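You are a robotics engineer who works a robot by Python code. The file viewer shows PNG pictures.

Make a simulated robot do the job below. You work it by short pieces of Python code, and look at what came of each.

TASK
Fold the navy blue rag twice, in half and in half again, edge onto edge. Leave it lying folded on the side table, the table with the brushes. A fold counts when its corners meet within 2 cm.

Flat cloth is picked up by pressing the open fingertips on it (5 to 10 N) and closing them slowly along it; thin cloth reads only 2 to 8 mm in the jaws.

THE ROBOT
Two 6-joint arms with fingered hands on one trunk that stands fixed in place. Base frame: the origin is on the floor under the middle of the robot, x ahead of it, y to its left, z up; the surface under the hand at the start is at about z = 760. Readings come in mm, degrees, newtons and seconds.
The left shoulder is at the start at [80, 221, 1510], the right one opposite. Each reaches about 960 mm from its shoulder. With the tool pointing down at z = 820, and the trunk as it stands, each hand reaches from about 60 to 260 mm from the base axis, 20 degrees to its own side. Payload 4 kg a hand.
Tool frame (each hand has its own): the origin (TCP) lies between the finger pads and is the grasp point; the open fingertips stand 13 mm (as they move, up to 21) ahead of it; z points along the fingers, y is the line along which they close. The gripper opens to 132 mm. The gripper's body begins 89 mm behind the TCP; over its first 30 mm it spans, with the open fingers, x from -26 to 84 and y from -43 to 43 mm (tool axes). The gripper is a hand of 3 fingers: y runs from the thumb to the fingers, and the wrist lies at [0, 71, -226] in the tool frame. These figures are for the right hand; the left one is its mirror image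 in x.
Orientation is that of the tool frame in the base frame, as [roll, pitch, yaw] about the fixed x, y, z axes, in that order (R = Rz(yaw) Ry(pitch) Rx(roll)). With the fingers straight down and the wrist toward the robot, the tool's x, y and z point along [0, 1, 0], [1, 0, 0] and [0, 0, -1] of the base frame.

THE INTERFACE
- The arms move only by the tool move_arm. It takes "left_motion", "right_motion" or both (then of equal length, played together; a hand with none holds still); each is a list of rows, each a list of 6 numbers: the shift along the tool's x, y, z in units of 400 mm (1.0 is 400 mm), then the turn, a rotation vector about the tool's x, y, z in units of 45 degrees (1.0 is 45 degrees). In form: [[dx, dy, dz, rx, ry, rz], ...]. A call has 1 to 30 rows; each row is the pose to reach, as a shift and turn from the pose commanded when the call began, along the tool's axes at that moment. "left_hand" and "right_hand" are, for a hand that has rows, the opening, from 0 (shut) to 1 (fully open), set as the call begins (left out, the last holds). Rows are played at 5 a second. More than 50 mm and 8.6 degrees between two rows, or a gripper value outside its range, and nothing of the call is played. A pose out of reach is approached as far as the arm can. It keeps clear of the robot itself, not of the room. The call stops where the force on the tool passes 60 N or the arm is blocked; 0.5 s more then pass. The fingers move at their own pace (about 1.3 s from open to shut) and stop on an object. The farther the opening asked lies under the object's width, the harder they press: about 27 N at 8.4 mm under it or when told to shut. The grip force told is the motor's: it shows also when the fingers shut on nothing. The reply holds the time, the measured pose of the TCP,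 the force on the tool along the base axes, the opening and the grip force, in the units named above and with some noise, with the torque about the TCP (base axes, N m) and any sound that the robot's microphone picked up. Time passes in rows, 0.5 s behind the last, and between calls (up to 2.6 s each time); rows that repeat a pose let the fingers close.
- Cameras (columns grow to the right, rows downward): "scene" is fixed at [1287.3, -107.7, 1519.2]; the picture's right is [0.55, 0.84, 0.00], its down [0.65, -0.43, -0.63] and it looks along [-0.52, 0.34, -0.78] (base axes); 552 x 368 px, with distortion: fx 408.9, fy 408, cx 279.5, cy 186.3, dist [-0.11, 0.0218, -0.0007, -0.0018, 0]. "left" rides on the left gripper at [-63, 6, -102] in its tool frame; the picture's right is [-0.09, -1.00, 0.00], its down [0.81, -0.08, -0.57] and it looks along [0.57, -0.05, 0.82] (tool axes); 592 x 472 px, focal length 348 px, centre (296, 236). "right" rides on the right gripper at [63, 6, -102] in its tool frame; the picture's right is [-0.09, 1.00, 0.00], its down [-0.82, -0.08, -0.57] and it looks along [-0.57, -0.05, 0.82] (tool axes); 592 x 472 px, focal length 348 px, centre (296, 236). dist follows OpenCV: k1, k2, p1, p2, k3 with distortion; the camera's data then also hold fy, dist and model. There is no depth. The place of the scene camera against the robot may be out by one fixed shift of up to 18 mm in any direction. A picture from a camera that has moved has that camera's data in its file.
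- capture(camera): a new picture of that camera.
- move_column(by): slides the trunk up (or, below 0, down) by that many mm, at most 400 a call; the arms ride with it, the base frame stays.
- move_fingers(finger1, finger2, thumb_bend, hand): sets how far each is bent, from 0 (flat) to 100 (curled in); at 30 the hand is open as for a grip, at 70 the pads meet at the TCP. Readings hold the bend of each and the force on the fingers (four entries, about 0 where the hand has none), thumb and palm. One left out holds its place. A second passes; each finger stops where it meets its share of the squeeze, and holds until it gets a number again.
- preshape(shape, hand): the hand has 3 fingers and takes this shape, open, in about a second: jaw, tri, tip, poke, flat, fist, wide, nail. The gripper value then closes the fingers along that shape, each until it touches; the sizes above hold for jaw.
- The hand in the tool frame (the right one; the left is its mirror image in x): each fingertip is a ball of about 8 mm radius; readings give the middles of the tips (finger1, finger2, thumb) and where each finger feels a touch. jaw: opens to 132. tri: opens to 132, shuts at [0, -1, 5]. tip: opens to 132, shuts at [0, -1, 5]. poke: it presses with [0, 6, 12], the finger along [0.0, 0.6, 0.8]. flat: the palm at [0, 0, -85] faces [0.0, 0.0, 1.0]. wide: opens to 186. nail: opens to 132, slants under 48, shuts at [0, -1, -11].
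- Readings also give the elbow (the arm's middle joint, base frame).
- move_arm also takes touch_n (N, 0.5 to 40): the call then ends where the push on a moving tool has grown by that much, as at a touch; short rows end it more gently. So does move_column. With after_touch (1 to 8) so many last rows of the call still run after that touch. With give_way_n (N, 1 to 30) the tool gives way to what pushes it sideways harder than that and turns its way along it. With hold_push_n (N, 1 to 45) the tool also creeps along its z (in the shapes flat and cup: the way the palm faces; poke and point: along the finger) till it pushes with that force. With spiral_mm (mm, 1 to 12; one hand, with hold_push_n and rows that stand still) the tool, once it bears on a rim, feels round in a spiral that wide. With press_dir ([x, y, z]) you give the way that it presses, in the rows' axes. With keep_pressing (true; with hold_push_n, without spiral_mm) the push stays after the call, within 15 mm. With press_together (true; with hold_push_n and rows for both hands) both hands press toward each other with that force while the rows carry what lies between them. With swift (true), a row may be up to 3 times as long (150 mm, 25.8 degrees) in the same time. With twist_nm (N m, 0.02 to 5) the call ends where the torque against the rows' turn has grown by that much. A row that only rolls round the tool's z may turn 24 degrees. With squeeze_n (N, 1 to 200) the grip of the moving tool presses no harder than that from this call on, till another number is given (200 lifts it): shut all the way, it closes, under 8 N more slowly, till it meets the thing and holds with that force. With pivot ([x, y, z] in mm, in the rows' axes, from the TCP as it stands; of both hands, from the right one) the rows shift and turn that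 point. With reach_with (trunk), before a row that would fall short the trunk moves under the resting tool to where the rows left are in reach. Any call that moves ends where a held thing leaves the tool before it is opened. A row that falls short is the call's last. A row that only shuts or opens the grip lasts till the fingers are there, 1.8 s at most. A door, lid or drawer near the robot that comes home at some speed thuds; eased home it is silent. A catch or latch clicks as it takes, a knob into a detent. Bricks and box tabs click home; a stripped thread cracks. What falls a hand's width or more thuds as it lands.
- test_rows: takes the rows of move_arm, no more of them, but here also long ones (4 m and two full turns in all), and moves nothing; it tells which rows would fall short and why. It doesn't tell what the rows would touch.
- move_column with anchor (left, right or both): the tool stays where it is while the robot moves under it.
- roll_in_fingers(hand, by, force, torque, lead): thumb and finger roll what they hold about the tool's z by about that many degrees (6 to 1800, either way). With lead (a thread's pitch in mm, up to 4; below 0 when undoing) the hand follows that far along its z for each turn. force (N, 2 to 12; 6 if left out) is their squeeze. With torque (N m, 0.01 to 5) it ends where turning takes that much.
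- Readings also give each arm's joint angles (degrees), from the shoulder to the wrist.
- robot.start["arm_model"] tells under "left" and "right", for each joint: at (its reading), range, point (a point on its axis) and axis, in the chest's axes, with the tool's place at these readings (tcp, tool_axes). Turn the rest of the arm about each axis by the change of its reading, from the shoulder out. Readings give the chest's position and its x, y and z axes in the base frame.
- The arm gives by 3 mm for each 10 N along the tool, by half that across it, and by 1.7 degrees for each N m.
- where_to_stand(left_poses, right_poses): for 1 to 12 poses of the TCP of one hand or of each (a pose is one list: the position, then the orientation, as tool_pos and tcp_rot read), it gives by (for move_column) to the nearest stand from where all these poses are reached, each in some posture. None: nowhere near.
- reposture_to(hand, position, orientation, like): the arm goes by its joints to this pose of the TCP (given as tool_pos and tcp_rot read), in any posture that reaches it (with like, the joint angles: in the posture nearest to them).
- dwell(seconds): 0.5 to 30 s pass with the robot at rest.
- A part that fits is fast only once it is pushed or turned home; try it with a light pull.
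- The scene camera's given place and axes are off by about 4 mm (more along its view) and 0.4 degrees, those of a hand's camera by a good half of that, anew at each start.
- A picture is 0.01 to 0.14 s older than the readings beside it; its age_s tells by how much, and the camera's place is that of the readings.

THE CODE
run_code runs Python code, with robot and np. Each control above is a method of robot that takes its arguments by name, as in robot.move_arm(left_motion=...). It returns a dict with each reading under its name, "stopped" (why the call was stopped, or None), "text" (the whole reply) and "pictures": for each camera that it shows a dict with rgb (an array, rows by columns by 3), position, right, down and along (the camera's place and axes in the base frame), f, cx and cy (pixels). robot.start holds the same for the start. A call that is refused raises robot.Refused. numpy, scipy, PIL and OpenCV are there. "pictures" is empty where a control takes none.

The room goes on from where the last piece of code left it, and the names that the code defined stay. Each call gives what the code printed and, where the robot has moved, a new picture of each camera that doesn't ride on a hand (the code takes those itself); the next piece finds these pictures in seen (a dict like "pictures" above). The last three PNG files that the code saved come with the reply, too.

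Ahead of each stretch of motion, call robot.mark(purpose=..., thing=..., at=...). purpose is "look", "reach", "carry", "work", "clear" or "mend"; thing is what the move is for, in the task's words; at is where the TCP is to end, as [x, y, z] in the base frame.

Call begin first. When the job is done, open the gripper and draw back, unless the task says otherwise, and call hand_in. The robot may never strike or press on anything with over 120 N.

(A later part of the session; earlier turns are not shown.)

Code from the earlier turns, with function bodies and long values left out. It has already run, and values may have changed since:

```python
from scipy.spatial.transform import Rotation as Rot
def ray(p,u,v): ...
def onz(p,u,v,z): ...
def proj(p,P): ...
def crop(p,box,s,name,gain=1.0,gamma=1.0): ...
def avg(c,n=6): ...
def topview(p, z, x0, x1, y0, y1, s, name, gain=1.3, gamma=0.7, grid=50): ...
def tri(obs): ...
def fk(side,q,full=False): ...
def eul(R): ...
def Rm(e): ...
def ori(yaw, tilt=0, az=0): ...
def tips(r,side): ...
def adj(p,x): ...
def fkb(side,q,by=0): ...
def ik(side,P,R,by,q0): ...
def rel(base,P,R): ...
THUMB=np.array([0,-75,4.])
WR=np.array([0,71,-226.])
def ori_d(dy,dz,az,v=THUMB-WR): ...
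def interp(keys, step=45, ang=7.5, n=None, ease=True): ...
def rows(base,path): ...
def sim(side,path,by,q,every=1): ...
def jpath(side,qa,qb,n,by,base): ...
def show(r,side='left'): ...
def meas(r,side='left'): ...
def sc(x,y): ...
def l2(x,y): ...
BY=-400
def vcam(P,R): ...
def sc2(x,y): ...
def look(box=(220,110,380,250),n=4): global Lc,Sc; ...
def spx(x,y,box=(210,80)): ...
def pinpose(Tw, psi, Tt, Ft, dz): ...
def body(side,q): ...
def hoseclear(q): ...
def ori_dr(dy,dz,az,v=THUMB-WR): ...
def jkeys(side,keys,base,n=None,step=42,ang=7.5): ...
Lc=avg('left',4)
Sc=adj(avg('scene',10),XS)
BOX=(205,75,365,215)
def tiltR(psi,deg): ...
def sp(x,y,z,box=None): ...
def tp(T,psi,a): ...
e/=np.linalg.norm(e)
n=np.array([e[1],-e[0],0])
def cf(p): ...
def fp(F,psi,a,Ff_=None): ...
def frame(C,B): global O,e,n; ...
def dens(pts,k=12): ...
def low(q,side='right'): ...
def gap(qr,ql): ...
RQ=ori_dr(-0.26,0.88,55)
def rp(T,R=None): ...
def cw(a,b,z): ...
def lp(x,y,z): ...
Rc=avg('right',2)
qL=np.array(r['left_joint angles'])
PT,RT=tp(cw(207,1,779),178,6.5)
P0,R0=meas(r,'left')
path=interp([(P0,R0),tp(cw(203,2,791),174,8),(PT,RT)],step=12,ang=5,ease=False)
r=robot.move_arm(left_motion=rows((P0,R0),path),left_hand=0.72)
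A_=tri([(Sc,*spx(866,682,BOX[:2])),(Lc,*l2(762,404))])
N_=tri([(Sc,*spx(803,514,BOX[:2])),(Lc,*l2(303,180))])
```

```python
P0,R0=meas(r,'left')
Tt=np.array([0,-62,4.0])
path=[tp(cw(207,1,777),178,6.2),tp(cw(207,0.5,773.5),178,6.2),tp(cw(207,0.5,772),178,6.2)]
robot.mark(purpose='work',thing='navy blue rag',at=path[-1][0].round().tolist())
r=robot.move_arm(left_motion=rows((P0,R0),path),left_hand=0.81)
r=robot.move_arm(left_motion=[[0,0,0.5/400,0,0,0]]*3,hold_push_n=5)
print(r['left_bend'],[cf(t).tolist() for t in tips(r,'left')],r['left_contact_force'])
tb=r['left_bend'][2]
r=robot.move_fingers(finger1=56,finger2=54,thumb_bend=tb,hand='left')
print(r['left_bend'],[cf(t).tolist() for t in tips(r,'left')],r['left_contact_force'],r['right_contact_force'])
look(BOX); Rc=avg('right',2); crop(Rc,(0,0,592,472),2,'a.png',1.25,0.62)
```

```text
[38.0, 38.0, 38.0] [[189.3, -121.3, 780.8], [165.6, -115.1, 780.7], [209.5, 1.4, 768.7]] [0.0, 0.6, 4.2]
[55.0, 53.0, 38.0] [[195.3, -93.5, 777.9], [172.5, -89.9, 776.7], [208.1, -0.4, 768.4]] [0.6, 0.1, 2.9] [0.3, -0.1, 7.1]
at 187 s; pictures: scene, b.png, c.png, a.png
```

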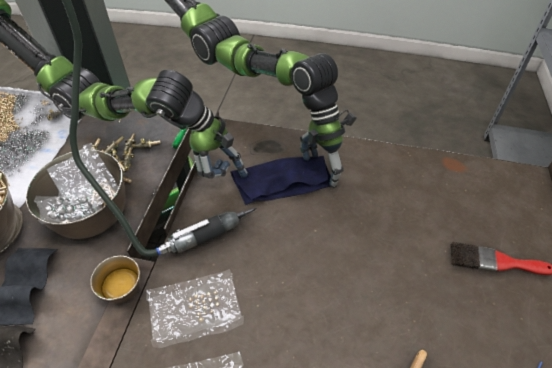

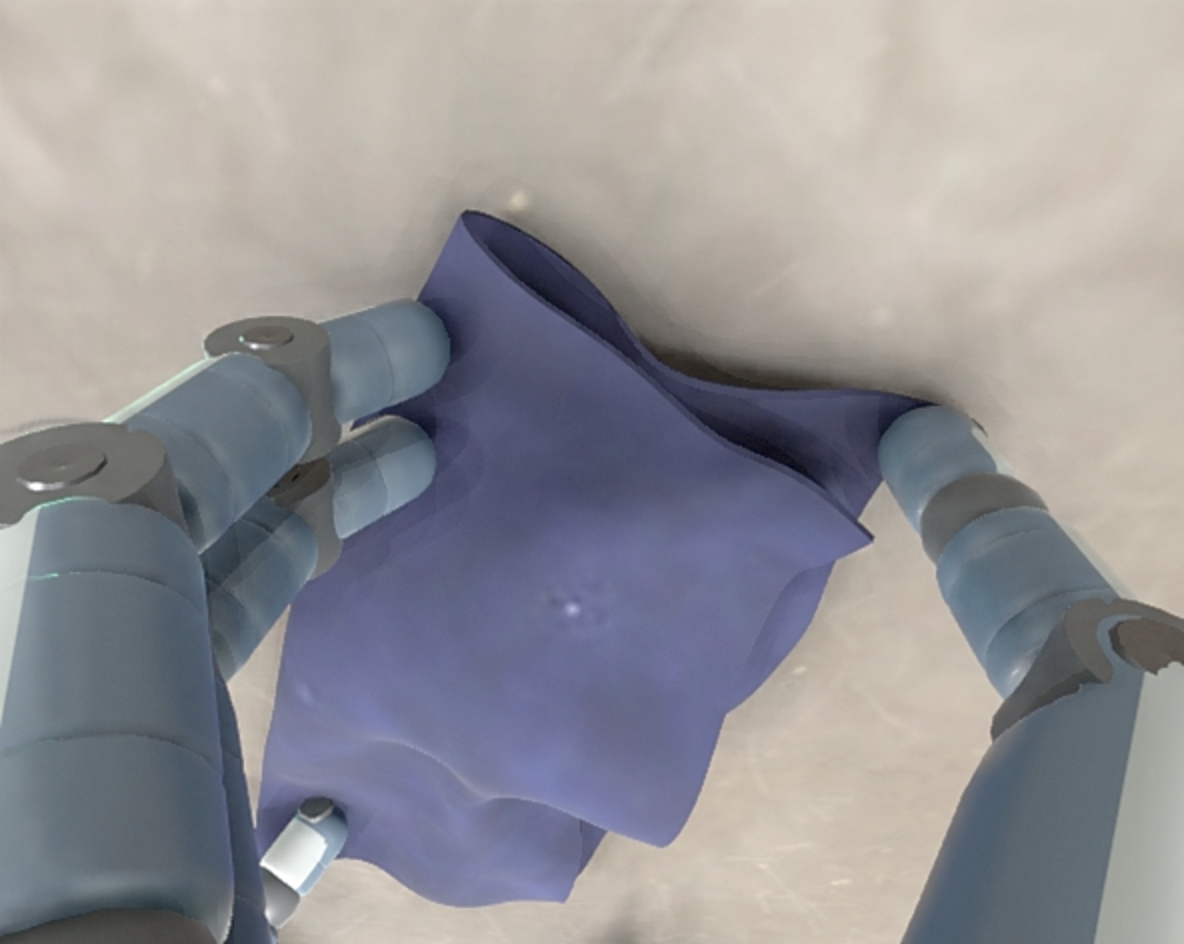

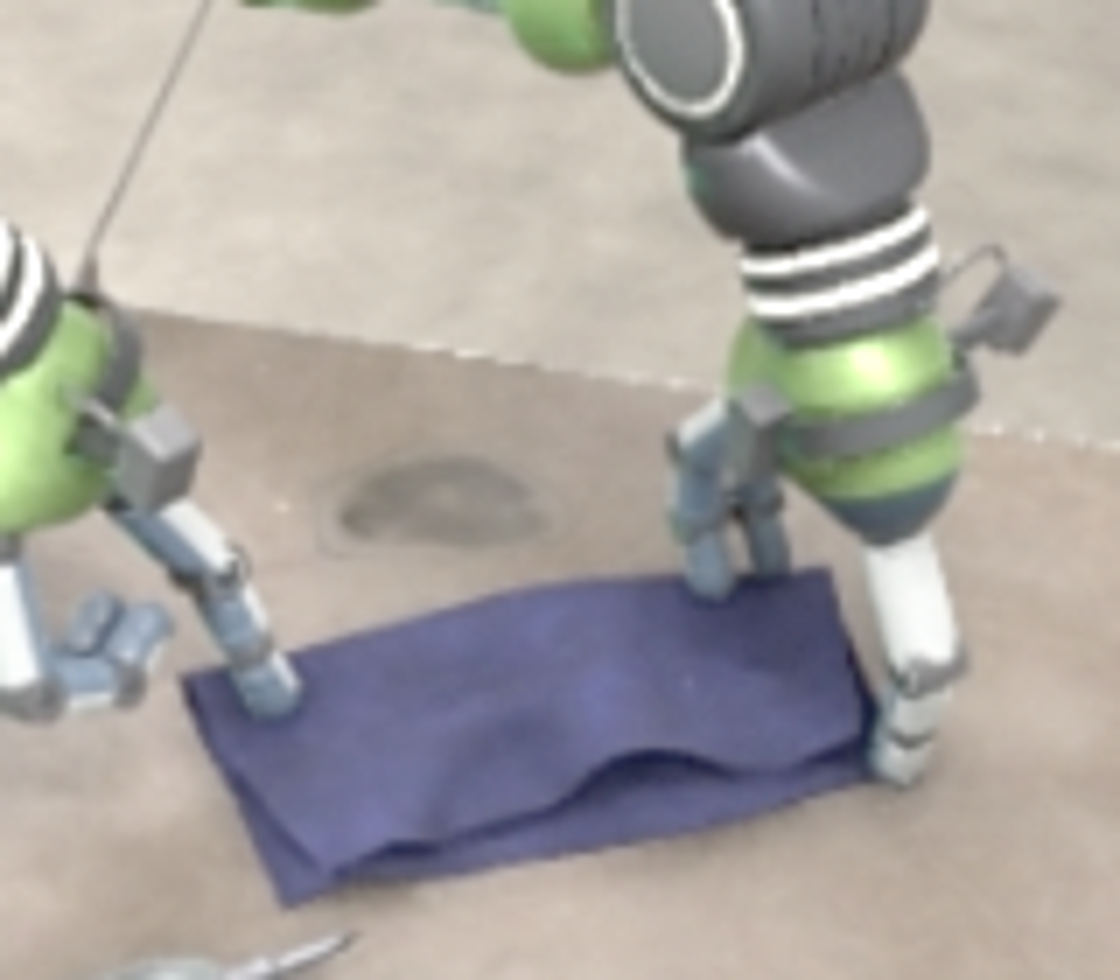

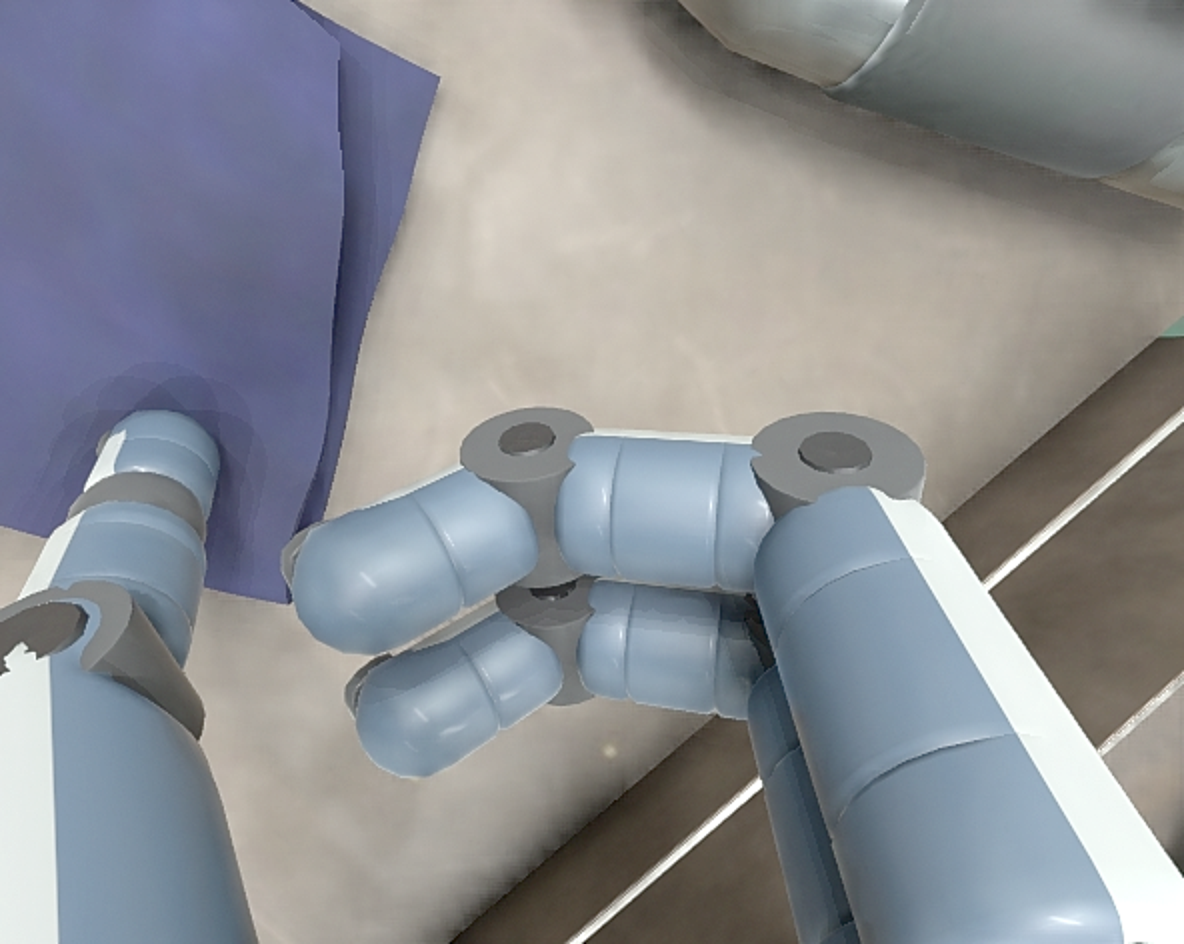

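```python
A_=tri([(Sc,*spx(862,735,BOX[:2])),(Lc,*l2(873,540))]); print('A',cf(A_[0]),A_[1])
N_=tri([(Sc,*spx(830,571,BOX[:2])),(Lc,*l2(464,212))]); print('N',cf(N_[0]),N_[1])
H_=tri([(Sc,*spx(650,748,BOX[:2])),(Lc,*l2(668,846))]); print('hump',cf(H_[0]),H_[1])
print('nose',[lp(464,212,z) for z in (765,770,776)],[lp(355,425,z) for z in (765,770,776)],[lp(290,610,z) for z in (770,776,782)])
print('side bot',[lp(*uv,763) for uv in [(935,403),(860,392),(780,390),(690,375),(620,315),(540,245)]])
print('bot edge',[lp(*uv,763) for uv in [(880,485),(835,565),(810,620),(730,710)]])
topview(Sc,765,620,880,110,430,3.5,'d.png',1.4,0.62)
```

```text
A [195.6  -2.5 783.3] [1.7, 1.7]
N [217.9 -87.3 770.5] [1.0, 1.0]
hump [119.6  -5.5 802.3] [4.1, 4.1]
nose [array([215.3, -89. , 765. ]), array([217. , -88.1, 770. ]), array([219., -87., 776.])] [array([ 165.5, -100.1,  765. ]), array([169.3, -98.7, 770. ]), array([173.9, -97. , 776. ])] [array([ 109.2, -105.7,  770. ]), array([ 117. , -103.6,  776. ]), array([ 124.8, -101.6,  782. ])]
side bot [array([214.2,   1.8, 763. ]), array([210.8, -11.6, 763. ]), array([205.5, -25.1, 763. ]), array([201.7, -41.8, 763. ]), array([207.7, -58.2, 763. ]), array([214.2, -75.6, 763. ])]
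bot edge [array([194.4,   3.2, 763. ]), array([172.2,   6.4, 763. ]), array([155.1,  10.2, 763. ]), array([116.7,   8.7, 763. ])]
at 187 s; pictures: d.png
```

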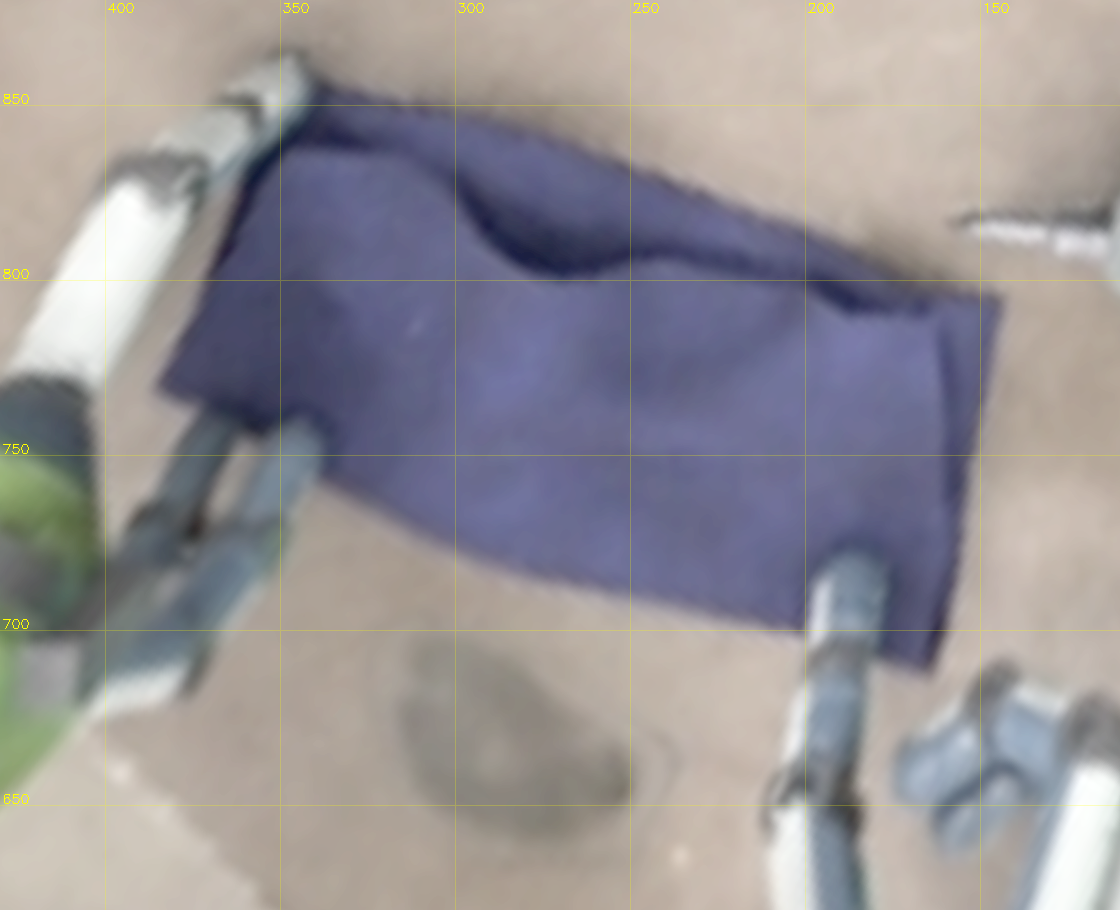

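```python
qL=np.array(r['left_joint angles']); qR=np.array(r['right_joint angles'])
def ori_line(az,el,roll):
    # thumb->wrist direction at azimuth az, elevation el; roll 0: hand on the lower side, 180: hand above
    d=np.array([np.cos(np.radians(az))*np.cos(np.radians(el)),np.sin(np.radians(az))*np.cos(np.radians(el)),np.sin(np.radians(el))])
    v=np.array(WR)-np.array(THUMB); v=v/np.linalg.norm(v); xt=np.array([1.,0,0]); wt=np.cross(v,xt)
    if wt@np.array([0,1,1.])<0: wt=-wt
    dn_=np.array([0,0,-1.]); w=dn_-(dn_@d)*d; w/=np.linalg.norm(w); w=Rot.from_rotvec(d*np.radians(roll)).as_matrix()@w
    A=np.c_[v,wt,np.cross(v,wt)]; Bm=np.c_[d,w,np.cross(d,w)]
    return Bm@A.T
v=RQ@(np.array(WR)-np.array(THUMB)); print('now az,el',np.degrees(np.arctan2(v[1],v[0])),np.degrees(np.arcsin(v[2]/np.linalg.norm(v))), WR)
az0,el0=np.degrees(np.arctan2(v[1],v[0])),np.degrees(np.arcsin(v[2]/np.linalg.norm(v)))
print([(ro,round(np.degrees(Rot.from_matrix(ori_line(az0,el0,ro)@RQ.T).magnitude()))) for ro in range(-180,180,30)])
for al in (140,165):
  Tp=cw(al,-18,773)
  for az,el in [(215,36),(215,40),(215,44),(225,40),(235,38)]:
    for ro in (-130,-90,-60,60,90,130):
        Rr=ori_line(az,el,ro); P=Tp-Rr@THUMB
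        q,er=ik('right',P,Rr,BY,qR)
        if er<3: print(al,(az,el,ro),q.round(),round(er,1),hoseclear(q)[0],'low',low(q),'gap',gap(q,qL),'cam',(P+Rr@[63,6,-102]).round(),'fing',(P+Rr@[0,46,-50]).round(),(P+Rr@[0,15,-25]).round()[2])
```

```text
now az,el -125.00000000000001 61.92036177290569 [   0.   71. -226.]
[(-180, 122), (-150, 152), (-120, 178), (-90, 148), (-60, 118), (-30, 88), (0, 58), (30, 28), (60, 2), (90, 32), (120, 62), (150, 92)]
140 (215, 36, -130) [-34.  56.   0.  41.  -7. -48. -45.] 0.0 134 low 872 gap -14 cam [681. 252. 818.] fing [735. 297. 876.] 847.0
140 (215, 36, 60) [-34.  56.   0.  41.  11. -39. 111.] 0.0 134 low 872 gap 57 cam [777. 208. 891.] fing [763. 171. 808.] 791.0
140 (215, 36, 90) [-34.  56.   0.  41.  12. -43.  81.] 0.0 134 low 872 gap 48 cam [766. 237. 902.] fing [786. 176. 838.] 816.0
140 (215, 36, 130) [-34.  56.   0.  41.   8. -48.  44.] 0.0 134 low 872 gap 32 cam [738. 270. 896.] fing [799. 205. 876.] 847.0
140 (215, 40, -130) [-34.  60.   0.  35.  -7. -50. -46.] 0.0 126 low 895 gap -20 cam [684. 254. 827.] fing [741. 302. 880.] 850.0
140 (215, 40, 60) [-34.  60.   0.  35.  11. -42. 112.] 0.0 126 low 895 gap 56 cam [783. 212. 896.] fing [765. 173. 816.] 797.0
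140 (215, 40, 90) [-34.  60.   0.  35.  11. -46.  82.] 0.0 126 low 895 gap 41 cam [774. 242. 907.] fing [790. 178. 844.] 820.0
140 (215, 40, 130) [-34.  60.   0.  35.   8. -50.  44.] 0.0 127 low 895 gap 24 cam [745. 275. 901.] fing [805. 210. 880.] 850.0
140 (215, 44, -130) [-34.  66.   0.  26.  -7. -51. -46.] 0.0 117 low 927 gap -24 cam [688. 256. 836.] fing [747. 306. 884.] 851.0
140 (215, 44, 60) [-34.  66.   0.  26.  10. -42. 112.] 0.0 117 low 928 gap 49 cam [791. 217. 900.] fing [768. 175. 823.] 802.0
140 (215, 44, 90) [-34.  66.   0.  26.  11. -46.  82.] 0.0 117 low 928 gap 35 cam [782. 248. 911.] fing [794. 181. 850.] 824.0
140 (215, 44, 130) [-34.  66.   0.  26.   8. -51.  44.] 0.0 117 low 927 gap 16 cam [753. 280. 905.] fing [811. 214. 884.] 851.0
140 (225, 40, -130) [-31.  62.   0.  31.   5. -48. -63.] 0.0 100 low 906 gap -10 cam [692. 231. 827.] fing [739. 288. 880.] 850.0
140 (225, 40, 60) [-31.  62.   0.  31.  26. -44.  93.] 0.0 100 low 906 gap 57 cam [797. 208. 896.] fing [786. 165. 816.] 797.0
140 (225, 40, 90) [-31.  62.   0.  31.  24. -48.  64.] 0.0 100 low 906 gap 46 cam [782. 235. 907.] fing [809. 175. 844.] 820.0
140 (225, 40, 130) [-31.  62.   0.  31.  20. -52.  27.] 0.0 100 low 906 gap 32 cam [748. 262. 901.] fing [819. 209. 880.] 850.0
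140 (235, 38, -130) [-28.  67.   0.  19.  20. -43. -83.] 0.0 71 low 927 gap 4 cam [702. 209. 823.] fing [738. 271. 878.] 848.0
140 (235, 38, 60) [-28.  67.   0.  19.  42. -44.  70.] 0.0 71 low 928 gap 57 cam [809. 202. 893.] fing [806. 161. 812.] 794.0
140 (235, 38, 90) [-28.  67.   0.  19.  39. -48.  43.] 0.0 71 low 927 gap 54 cam [789. 226. 904.] fing [827. 173. 841.] 818.0
140 (235, 38, 130) [-28.  67.   0.  19.  33. -50.   7.] 0.0 71 low 927 gap 44 cam [751. 247. 899.] fing [830. 207. 878.] 848.0
165 (215, 36, -130) [-36.  65.   0.  23. -10. -39. -41.] 0.0 132 low 915 gap -12 cam [689. 276. 818.] fing [742. 321. 876.] 847.0
165 (215, 36, -90) [-36.  70.   0.  11. 163.  29. 105.] 2.9 121 low 941 gap -11 cam [700. 237. 800.] fing [709. 319. 838.] 816.0
165 (215, 36, -60) [-36.  70.   0.  11. 163.  25.  75.] 2.9 121 low 941 gap -9 cam [720. 211. 802.] fing [697. 299. 808.] 791.0
165 (215, 36, 60) [-36.  65.   0.  23.  12. -30. 110.] 0.0 132 low 915 gap 35 cam [784. 231. 891.] fing [770. 195. 808.] 791.0
165 (215, 36, 90) [-36.  65.   0.  23.  13. -34.  80.] 0.0 132 low 915 gap 23 cam [773. 261. 902.] fing [793. 199. 838.] 816.0
165 (215, 36, 130) [-36.  65.   0.  23.   8. -39.  44.] 0.0 132 low 915 gap 10 cam [745. 294. 896.] fing [806. 229. 876.] 847.0
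at 187 s; pictures: none, as the robot has not moved
```

```python
PR,RR=meas(r,'right')
RS=ori_line(217,41,68)
T0=PR+RR@THUMB
keys=[(PR,RR),rp(T0+[0,2,22],RQ),rp(cw(70,-62,822),ori_line(227,53,62)),rp(cw(148,-26,818),RS)]
pr=interp(keys,step=30,ang=6)
q=qR
for P,R in pr:
    q,er=ik('right',P,R,BY,q); print(cf(P+R@THUMB),q.round(),round(er,1),hoseclear(q)[0],low(q),gap(q,qL),'fing',(P+R@[0,15,-25]).round())
print(robot.test_rows(right_motion=rows((PR,RR),pr))['text'])
```

```text
[ 12.8 -86.  782.3] [-28.  51.   0.  66.  20. -90.  99.] 0.0 68 842 123 fing [721. 103. 830.]
[ 16.4 -85.7 797.7] [-28.  52.   0.  66.  20. -91.  99.] 0.0 67 848 116 fing [722. 107. 846.]
[ 39.3 -75.7 813.3] [-29.  53.   0.  65.  19. -86. 101.] 0.0 73 855 99 fing [732. 124. 858.]
[ 68.9 -62.5 821.9] [-31.  55.   0.  60.  18. -78. 101.] 0.0 83 868 82 fing [748. 147. 863.]
[ 94.  -51.  823.4] [-32.  57.   0.  56.  16. -71. 102.] 0.0 96 876 67 fing [761. 166. 862.]
[119.5 -39.3 823.1] [-33.  59.   0.  49.  14. -62. 103.] 0.0 108 887 48 fing [775. 187. 858.]
[138.9 -30.3 820.3] [-34.  61.   0.  43.  12. -54. 103.] 0.0 116 900 32 fing [785. 203. 852.]
[148. -26. 818.] [-35.  62.   0.  39.  12. -50. 103.] 0.0 119 908 25 fing [790. 210. 849.]
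every row is in reach
right fingertips at the last pose, as now bent (base frame): [[786.0, 250.0, 858.0], [769.0, 248.0, 841.0], [812.0, 297.0, 809.0]]
at 187 s; pictures: scene
```

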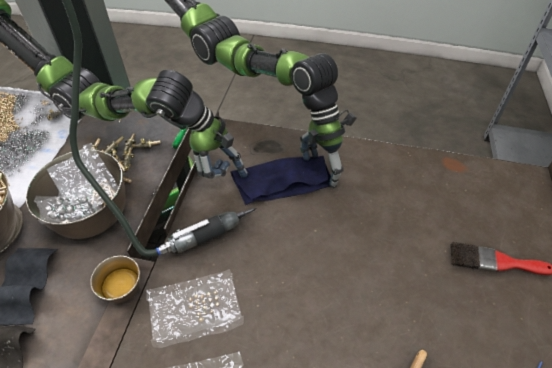

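```python
pr2=[(P+[0,0,7*min(1,(i+1)/2)],R) for i,(P,R) in enumerate(pr)]
robot.mark(purpose='reach',thing='navy blue rag',at=pr[-1][0].round().tolist())
r=robot.move_arm(right_motion=rows((PR,RR),pr2))
show(r,'right'); print([cf(t).tolist() for t in tips(r,'right')],[cf(t).tolist() for t in tips(r,'left')],r['left_contact_force'])
look(BOX); Rc=avg('right',2); crop(Rc,(0,0,592,472),2,'a.png',1.25,0.62)
```

```text
t 189.2 stopped None
  tool_pos [806.8, 223.1, 829.1]
  tcp_rot [169.3, -44.0, 6.9]
  contact_force [-0.2, -0.3, -0.8]
  grip_width 57.7
  finger_force 0.0
  finger forces [0.0, 0.0, 0.1, 0.0, 0.0, 0.1]
  fingertips [[12.0, -21.7, -44.1], [-12.0, -22.1, -43.8], [-0.1, -75.1, 3.7]]
  joint angles [-35.1, 61.5, 0.0, 41.0, 10.5, -52.1, 103.6]
  elbow [363.6, -21.6, 965.4]
  tips [[784.7, 250.2, 865.7], [767.8, 248.4, 848.8], [810.1, 297.1, 816.4]] chest [3.5, 1.9, 1110.7]
["right joints allow a turn about the tool's z of: [40.0, -20.0]"]
[[95.5, -38.8, 865.7], [89.0, -54.5, 848.8], [147.8, -28.0, 816.4]] [[195.6, -93.8, 777.4], [172.8, -90.2, 776.3], [208.2, -0.7, 768.1]] [1.0, 0.0, 3.6]
at 189 s; pictures: scene, b.png, c.png, a.png
```

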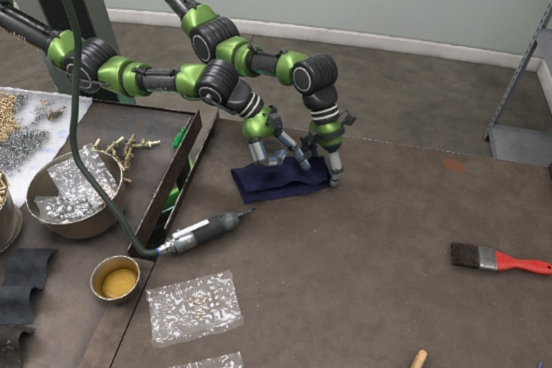

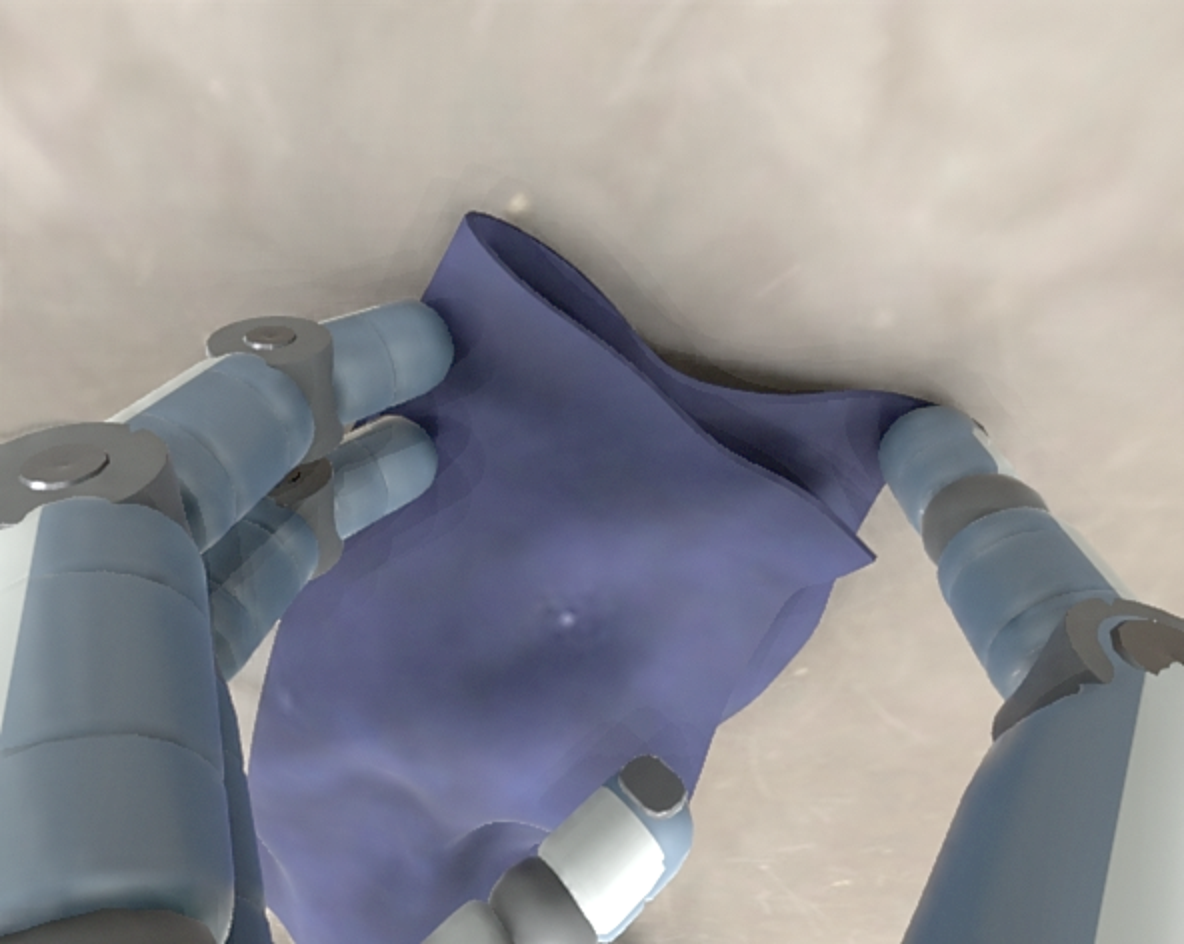

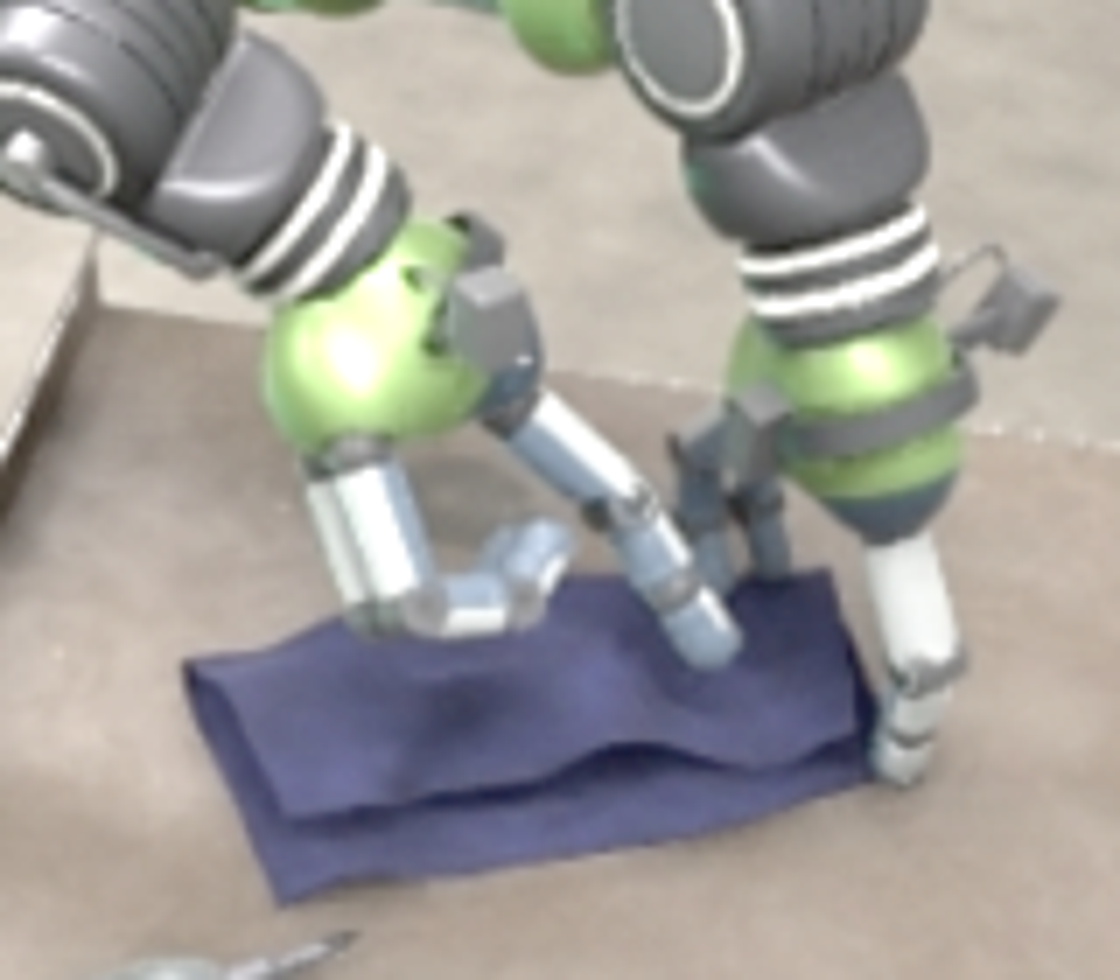

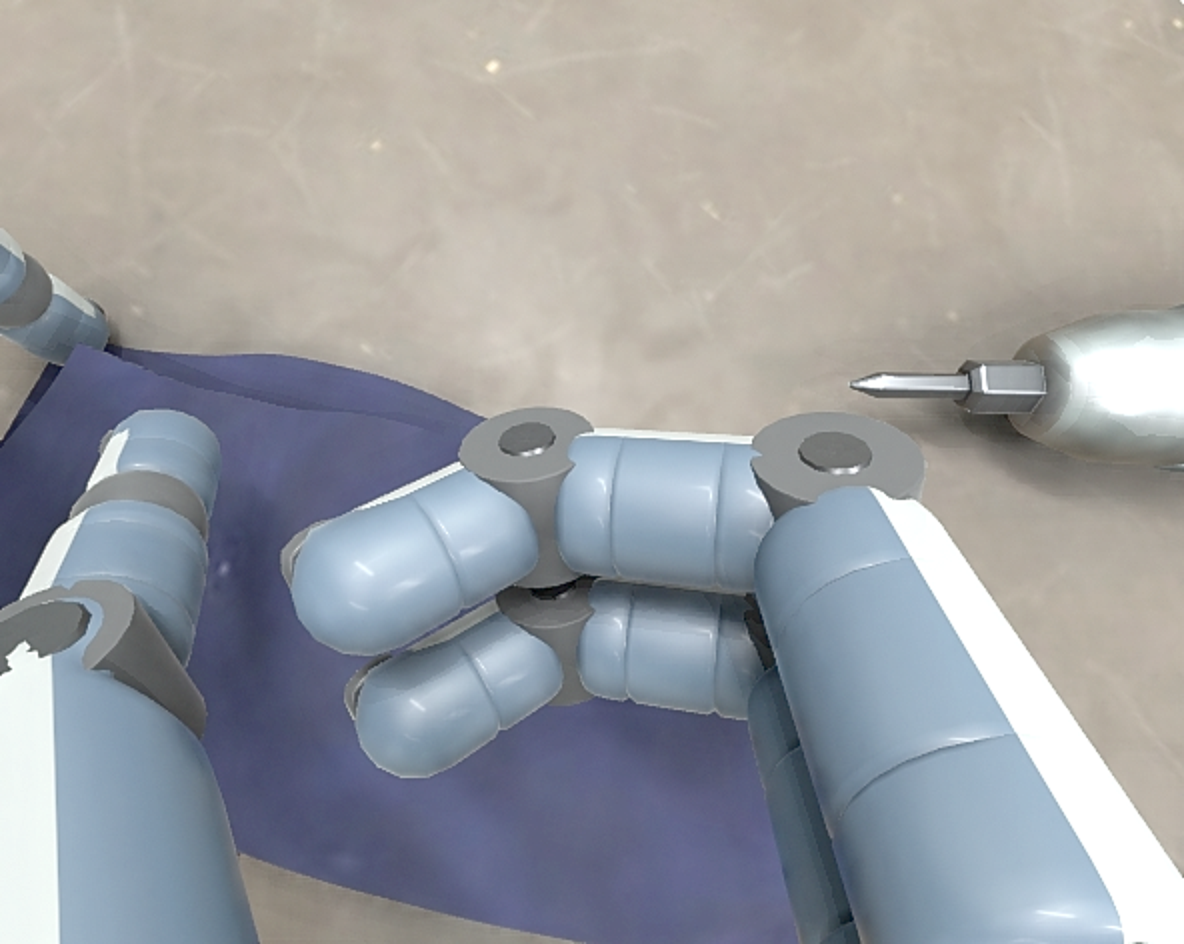

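```python
print('A',cf(tri([(Lc,*l2(876,558)),(Rc,*l2(79,345))])[0]))
for uv in [(795,597),(760,650),(735,700)]:
    cands=dens([(79,345),(130,362),(200,385),(300,407),(400,413),(455,427)],20)
    res=[tri([(Lc,*l2(*uv)),(Rc,*l2(*u))]) for u in cands]; er=np.array([sum(x[1]) for x in res]); i=er.argmin(); print(uv,cands[i].round(),cf(res[i][0]),er[i])
PR,RR=meas(r,'right'); qR=np.array(r['right_joint angles']); qL=np.array(r['left_joint angles'])
RS=ori_line(216,37,72)
keys=[(PR,RR),rp(cw(157,-22,795),ori_line(216,38,71)),rp(cw(161,-17,784),RS),rp(cw(162,-13,776.5),RS)]
pr=interp(keys,step=12,ang=4,ease=False)
q=qR
for P,R in pr:
    q,er=ik('right',P,R,BY,q); print(cf(P+R@THUMB),q.round(),round(er,1),hoseclear(q)[0],low(q),gap(q,qL),'fing',(P+R@[-12,15,-25]).round(),(P+R@[-12,46,-50]).round())
```

```text
A [194.   -4.9 787.6]
(795, 597) [184. 380.] [173.4  -6.7 779.3] 0.2
(760, 650) [228. 393.] [160.7  -8.  783.3] 0.0
(735, 700) [256. 400.] [151.1  -9.2 789.3] 0.0
[151.4 -26.3 808.1] [-35.  62.   0.  37.  11. -48. 102.] 0.0 124 909 27 fing [783. 213. 831.] [764. 184. 852.]
[154.8 -24.  800.3] [-35.  62.   0.  35.  11. -44. 101.] 0.0 127 907 31 fing [786. 215. 822.] [767. 186. 842.]
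[158.  -21.1 792.6] [-35.  62.   0.  33.  12. -41.  99.] 0.0 129 908 35 fing [789. 217. 813.] [770. 188. 833.]
[160.9 -17.3 784.7] [-35.  64.   0.  28.  13. -37.  97.] 0.0 128 915 35 fing [794. 218. 804.] [775. 189. 824.]
[162.  -13.  776.5] [-35.  67.   0.  19.  15. -32.  94.] 0.0 121 927 34 fing [798. 218. 796.] [779. 189. 816.]
at 189 s; pictures: none, as the robot has not moved
```

```python
RS=ori_line(215,35.5,76)
keys=[(PR,RR),rp(cw(157,-24,795),ori_line(216,37.5,73)),rp(cw(160,-19,784),RS),rp(cw(161,-14,776.5),RS)]
pr=interp(keys,step=12,ang=4,ease=False)
q,er=ik('right',*pr[-1],BY,qR); print(q.round(),er,gap(q,qL))
robot.mark(purpose='work',thing='navy blue rag',at=pr[-1][0].round().tolist())
r=robot.move_arm(right_motion=rows((PR,RR),pr))
print(r['stopped'],[cf(t).tolist() for t in tips(r,'right')],r['right_contact_force'])
PR,RR=meas(r,'right'); dn=(RR.T@np.array([0,0,-1.]))
r=robot.move_arm(right_motion=[list(dn*k/400)+[0,0,0] for k in (1.5,2.5,2.5,2.5)],hold_push_n=7,press_dir=dn.tolist(),keep_pressing=True)
show(r,'right'); print([cf(t).tolist() for t in tips(r,'right')],[cf(t).tolist() for t in tips(r,'left')],r['left_contact_force'])
look(BOX); Rc=avg('right',2); crop(Rc,(0,0,592,472),2,'a.png',1.25,0.62)
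```

```text
[-35.  63.   0.  26.  13. -34.  93.] 2.8067849418882276e-13 35
None [[107.0, -26.4, 821.0], [100.4, -39.2, 801.8], [161.2, -10.9, 775.2]] [-0.5, -0.3, 0.1]
t 191.8 stopped None
  tool_pos [828.2, 232.9, 784.0]
  tcp_rot [167.5, -52.7, 10.5]
  contact_force [-0.7, -0.9, 5.1]
  grip_width 57.6
  finger_force 0.1
  finger forces [0.1, 0.1, 0.0, 0.0, 0.0, 0.0]
  fingertips [[12.0, -21.7, -44.1], [-12.0, -22.1, -43.8], [-0.1, -75.1, 3.7]]
  joint angles [-35.2, 62.2, 0.0, 27.4, 13.3, -32.9, 93.5]
  elbow [366.5, -17.0, 967.3]
  tips [[799.7, 258.9, 816.8], [785.7, 256.6, 797.5], [830.5, 307.1, 771.9]] chest [3.1, 1.4, 1110.4]
["right joints allow a turn about the tool's z of: [30.0, -10.0]"]
[[108.2, -26.9, 816.8], [102.0, -39.7, 797.5], [163.2, -11.3, 771.9]] [[196.0, -91.9, 779.9], [173.2, -88.3, 778.8], [209.5, 2.4, 770.8]] [-0.1, -0.2, 4.1]
at 192 s; pictures: scene, b.png, c.png, a.png
```

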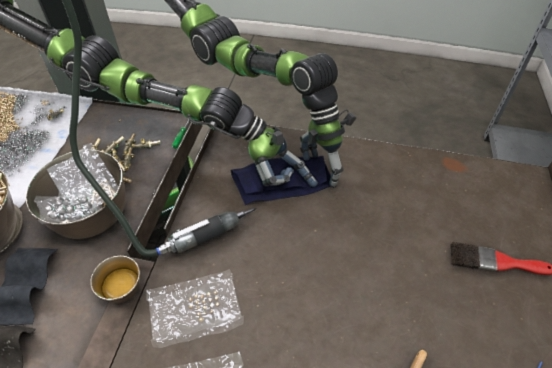

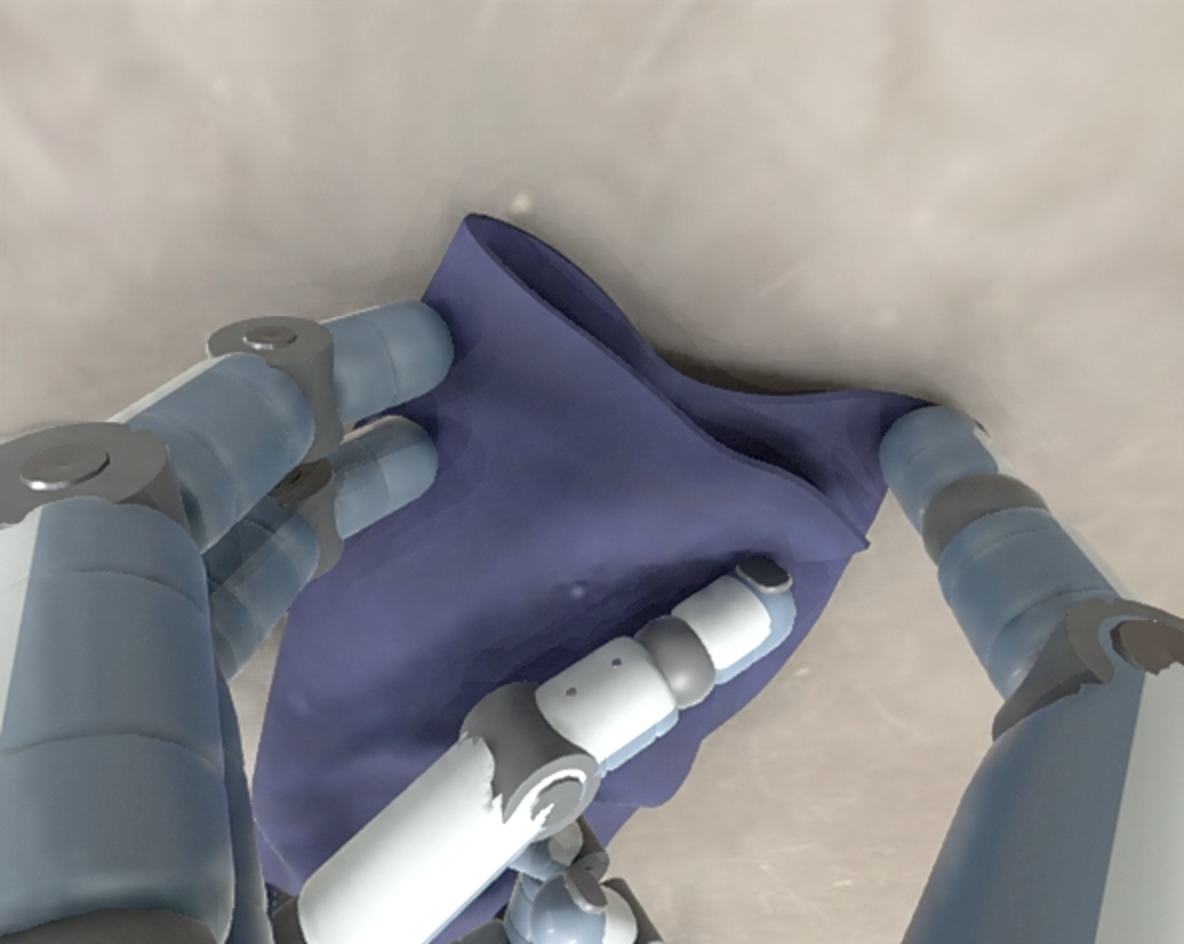

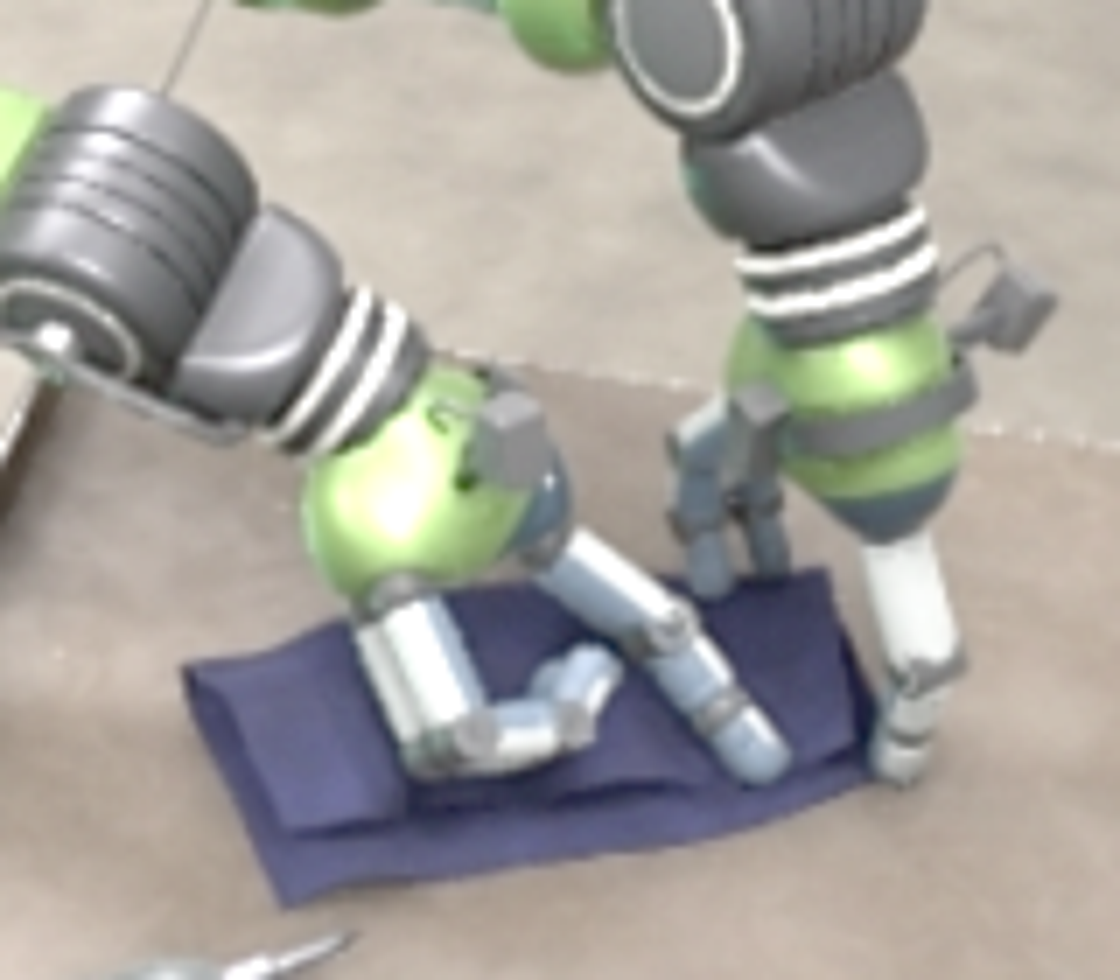

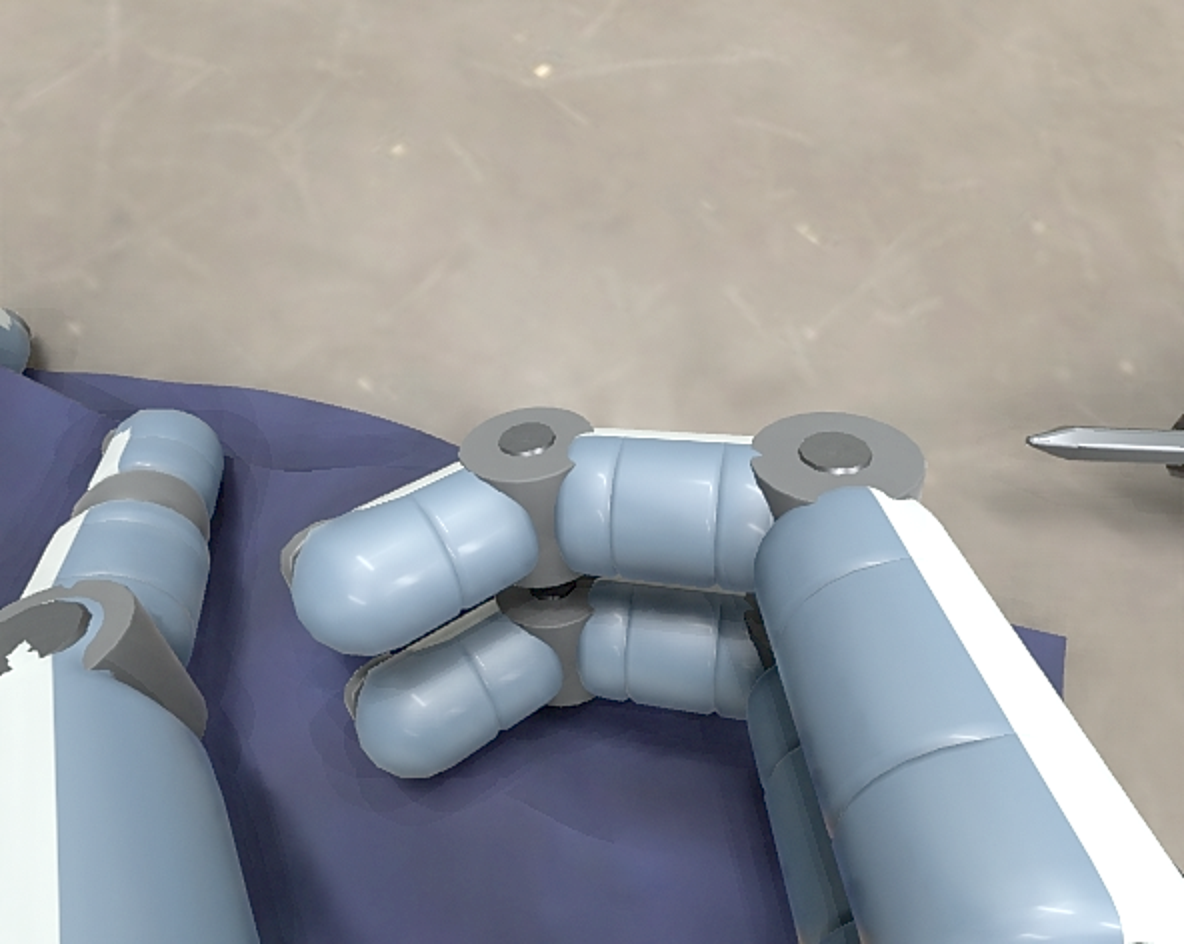

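```python
P0,R0=meas(r,'left'); qL=np.array(r['left_joint angles']); qR=np.array(r['right_joint angles'])
Ff=np.mean(r['left_fingertips'][:2],0); F0=P0+R0@Ff; print(Ff,cf(F0))
keys=[(P0,R0),fp(F0-7*n+[0,0,12],178,5),fp(F0-8*n+2*e+[0,0,32],174,0),fp(cw(194,-62,818),167,-7)]
path=interp(keys,step=16,ang=5,ease=False)
q=qL
for P,R in path:
    q,er=ik('left',P,R,BY,q); print(cf(P+R@Ff),cf(P+R@np.array(r['left_fingertips'][2])),q.round(),round(er,1),gap(qR,q))
robot.mark(purpose='reach',thing='navy blue rag',at=path[-1][0].round().tolist())
r=robot.move_arm(left_motion=rows((P0,R0),path))
print(r['stopped'],[cf(t).tolist() for t in tips(r,'left')],r['right_contact_force'])
look(BOX)
```

```text
[ 0.3 33.3  5.4] [184.6 -90.1 779.4]
[184.7 -97.2 791.8] [209.3  -4.4 785. ] [ 11.  58.   0.  53.   8. -76. 167.] 0.0 36
[185.9 -98.  806.6] [206.4  -4.  805.2] [ 12.  56.   0.  59.  11. -78. 165.] 0.0 40
[187.6 -96.2 813.9] [203.6  -1.4 817.6] [ 12.  54.   0.  62.  13. -78. 162.] 0.0 46
[190.4 -83.3 817.5] [201.7  11.9 825.9] [ 13.  55.   0.  61.  16. -75. 159.] 0.0 47
[194. -62. 818.] [200.6  33.1 831. ] [ 13.  57.   0.  57.  20. -71. 155.] 0.0 46
stopped in row 4 (left hand): the held thing left the tool; the commanded pose is now the measured one [[197.9, -98.2, 802.0], [173.5, -97.0, 800.7], [204.3, -5.2, 799.6]] [-1.4, -1.8, 7.1]
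at 193 s; pictures: scene, b.png, c.png
```

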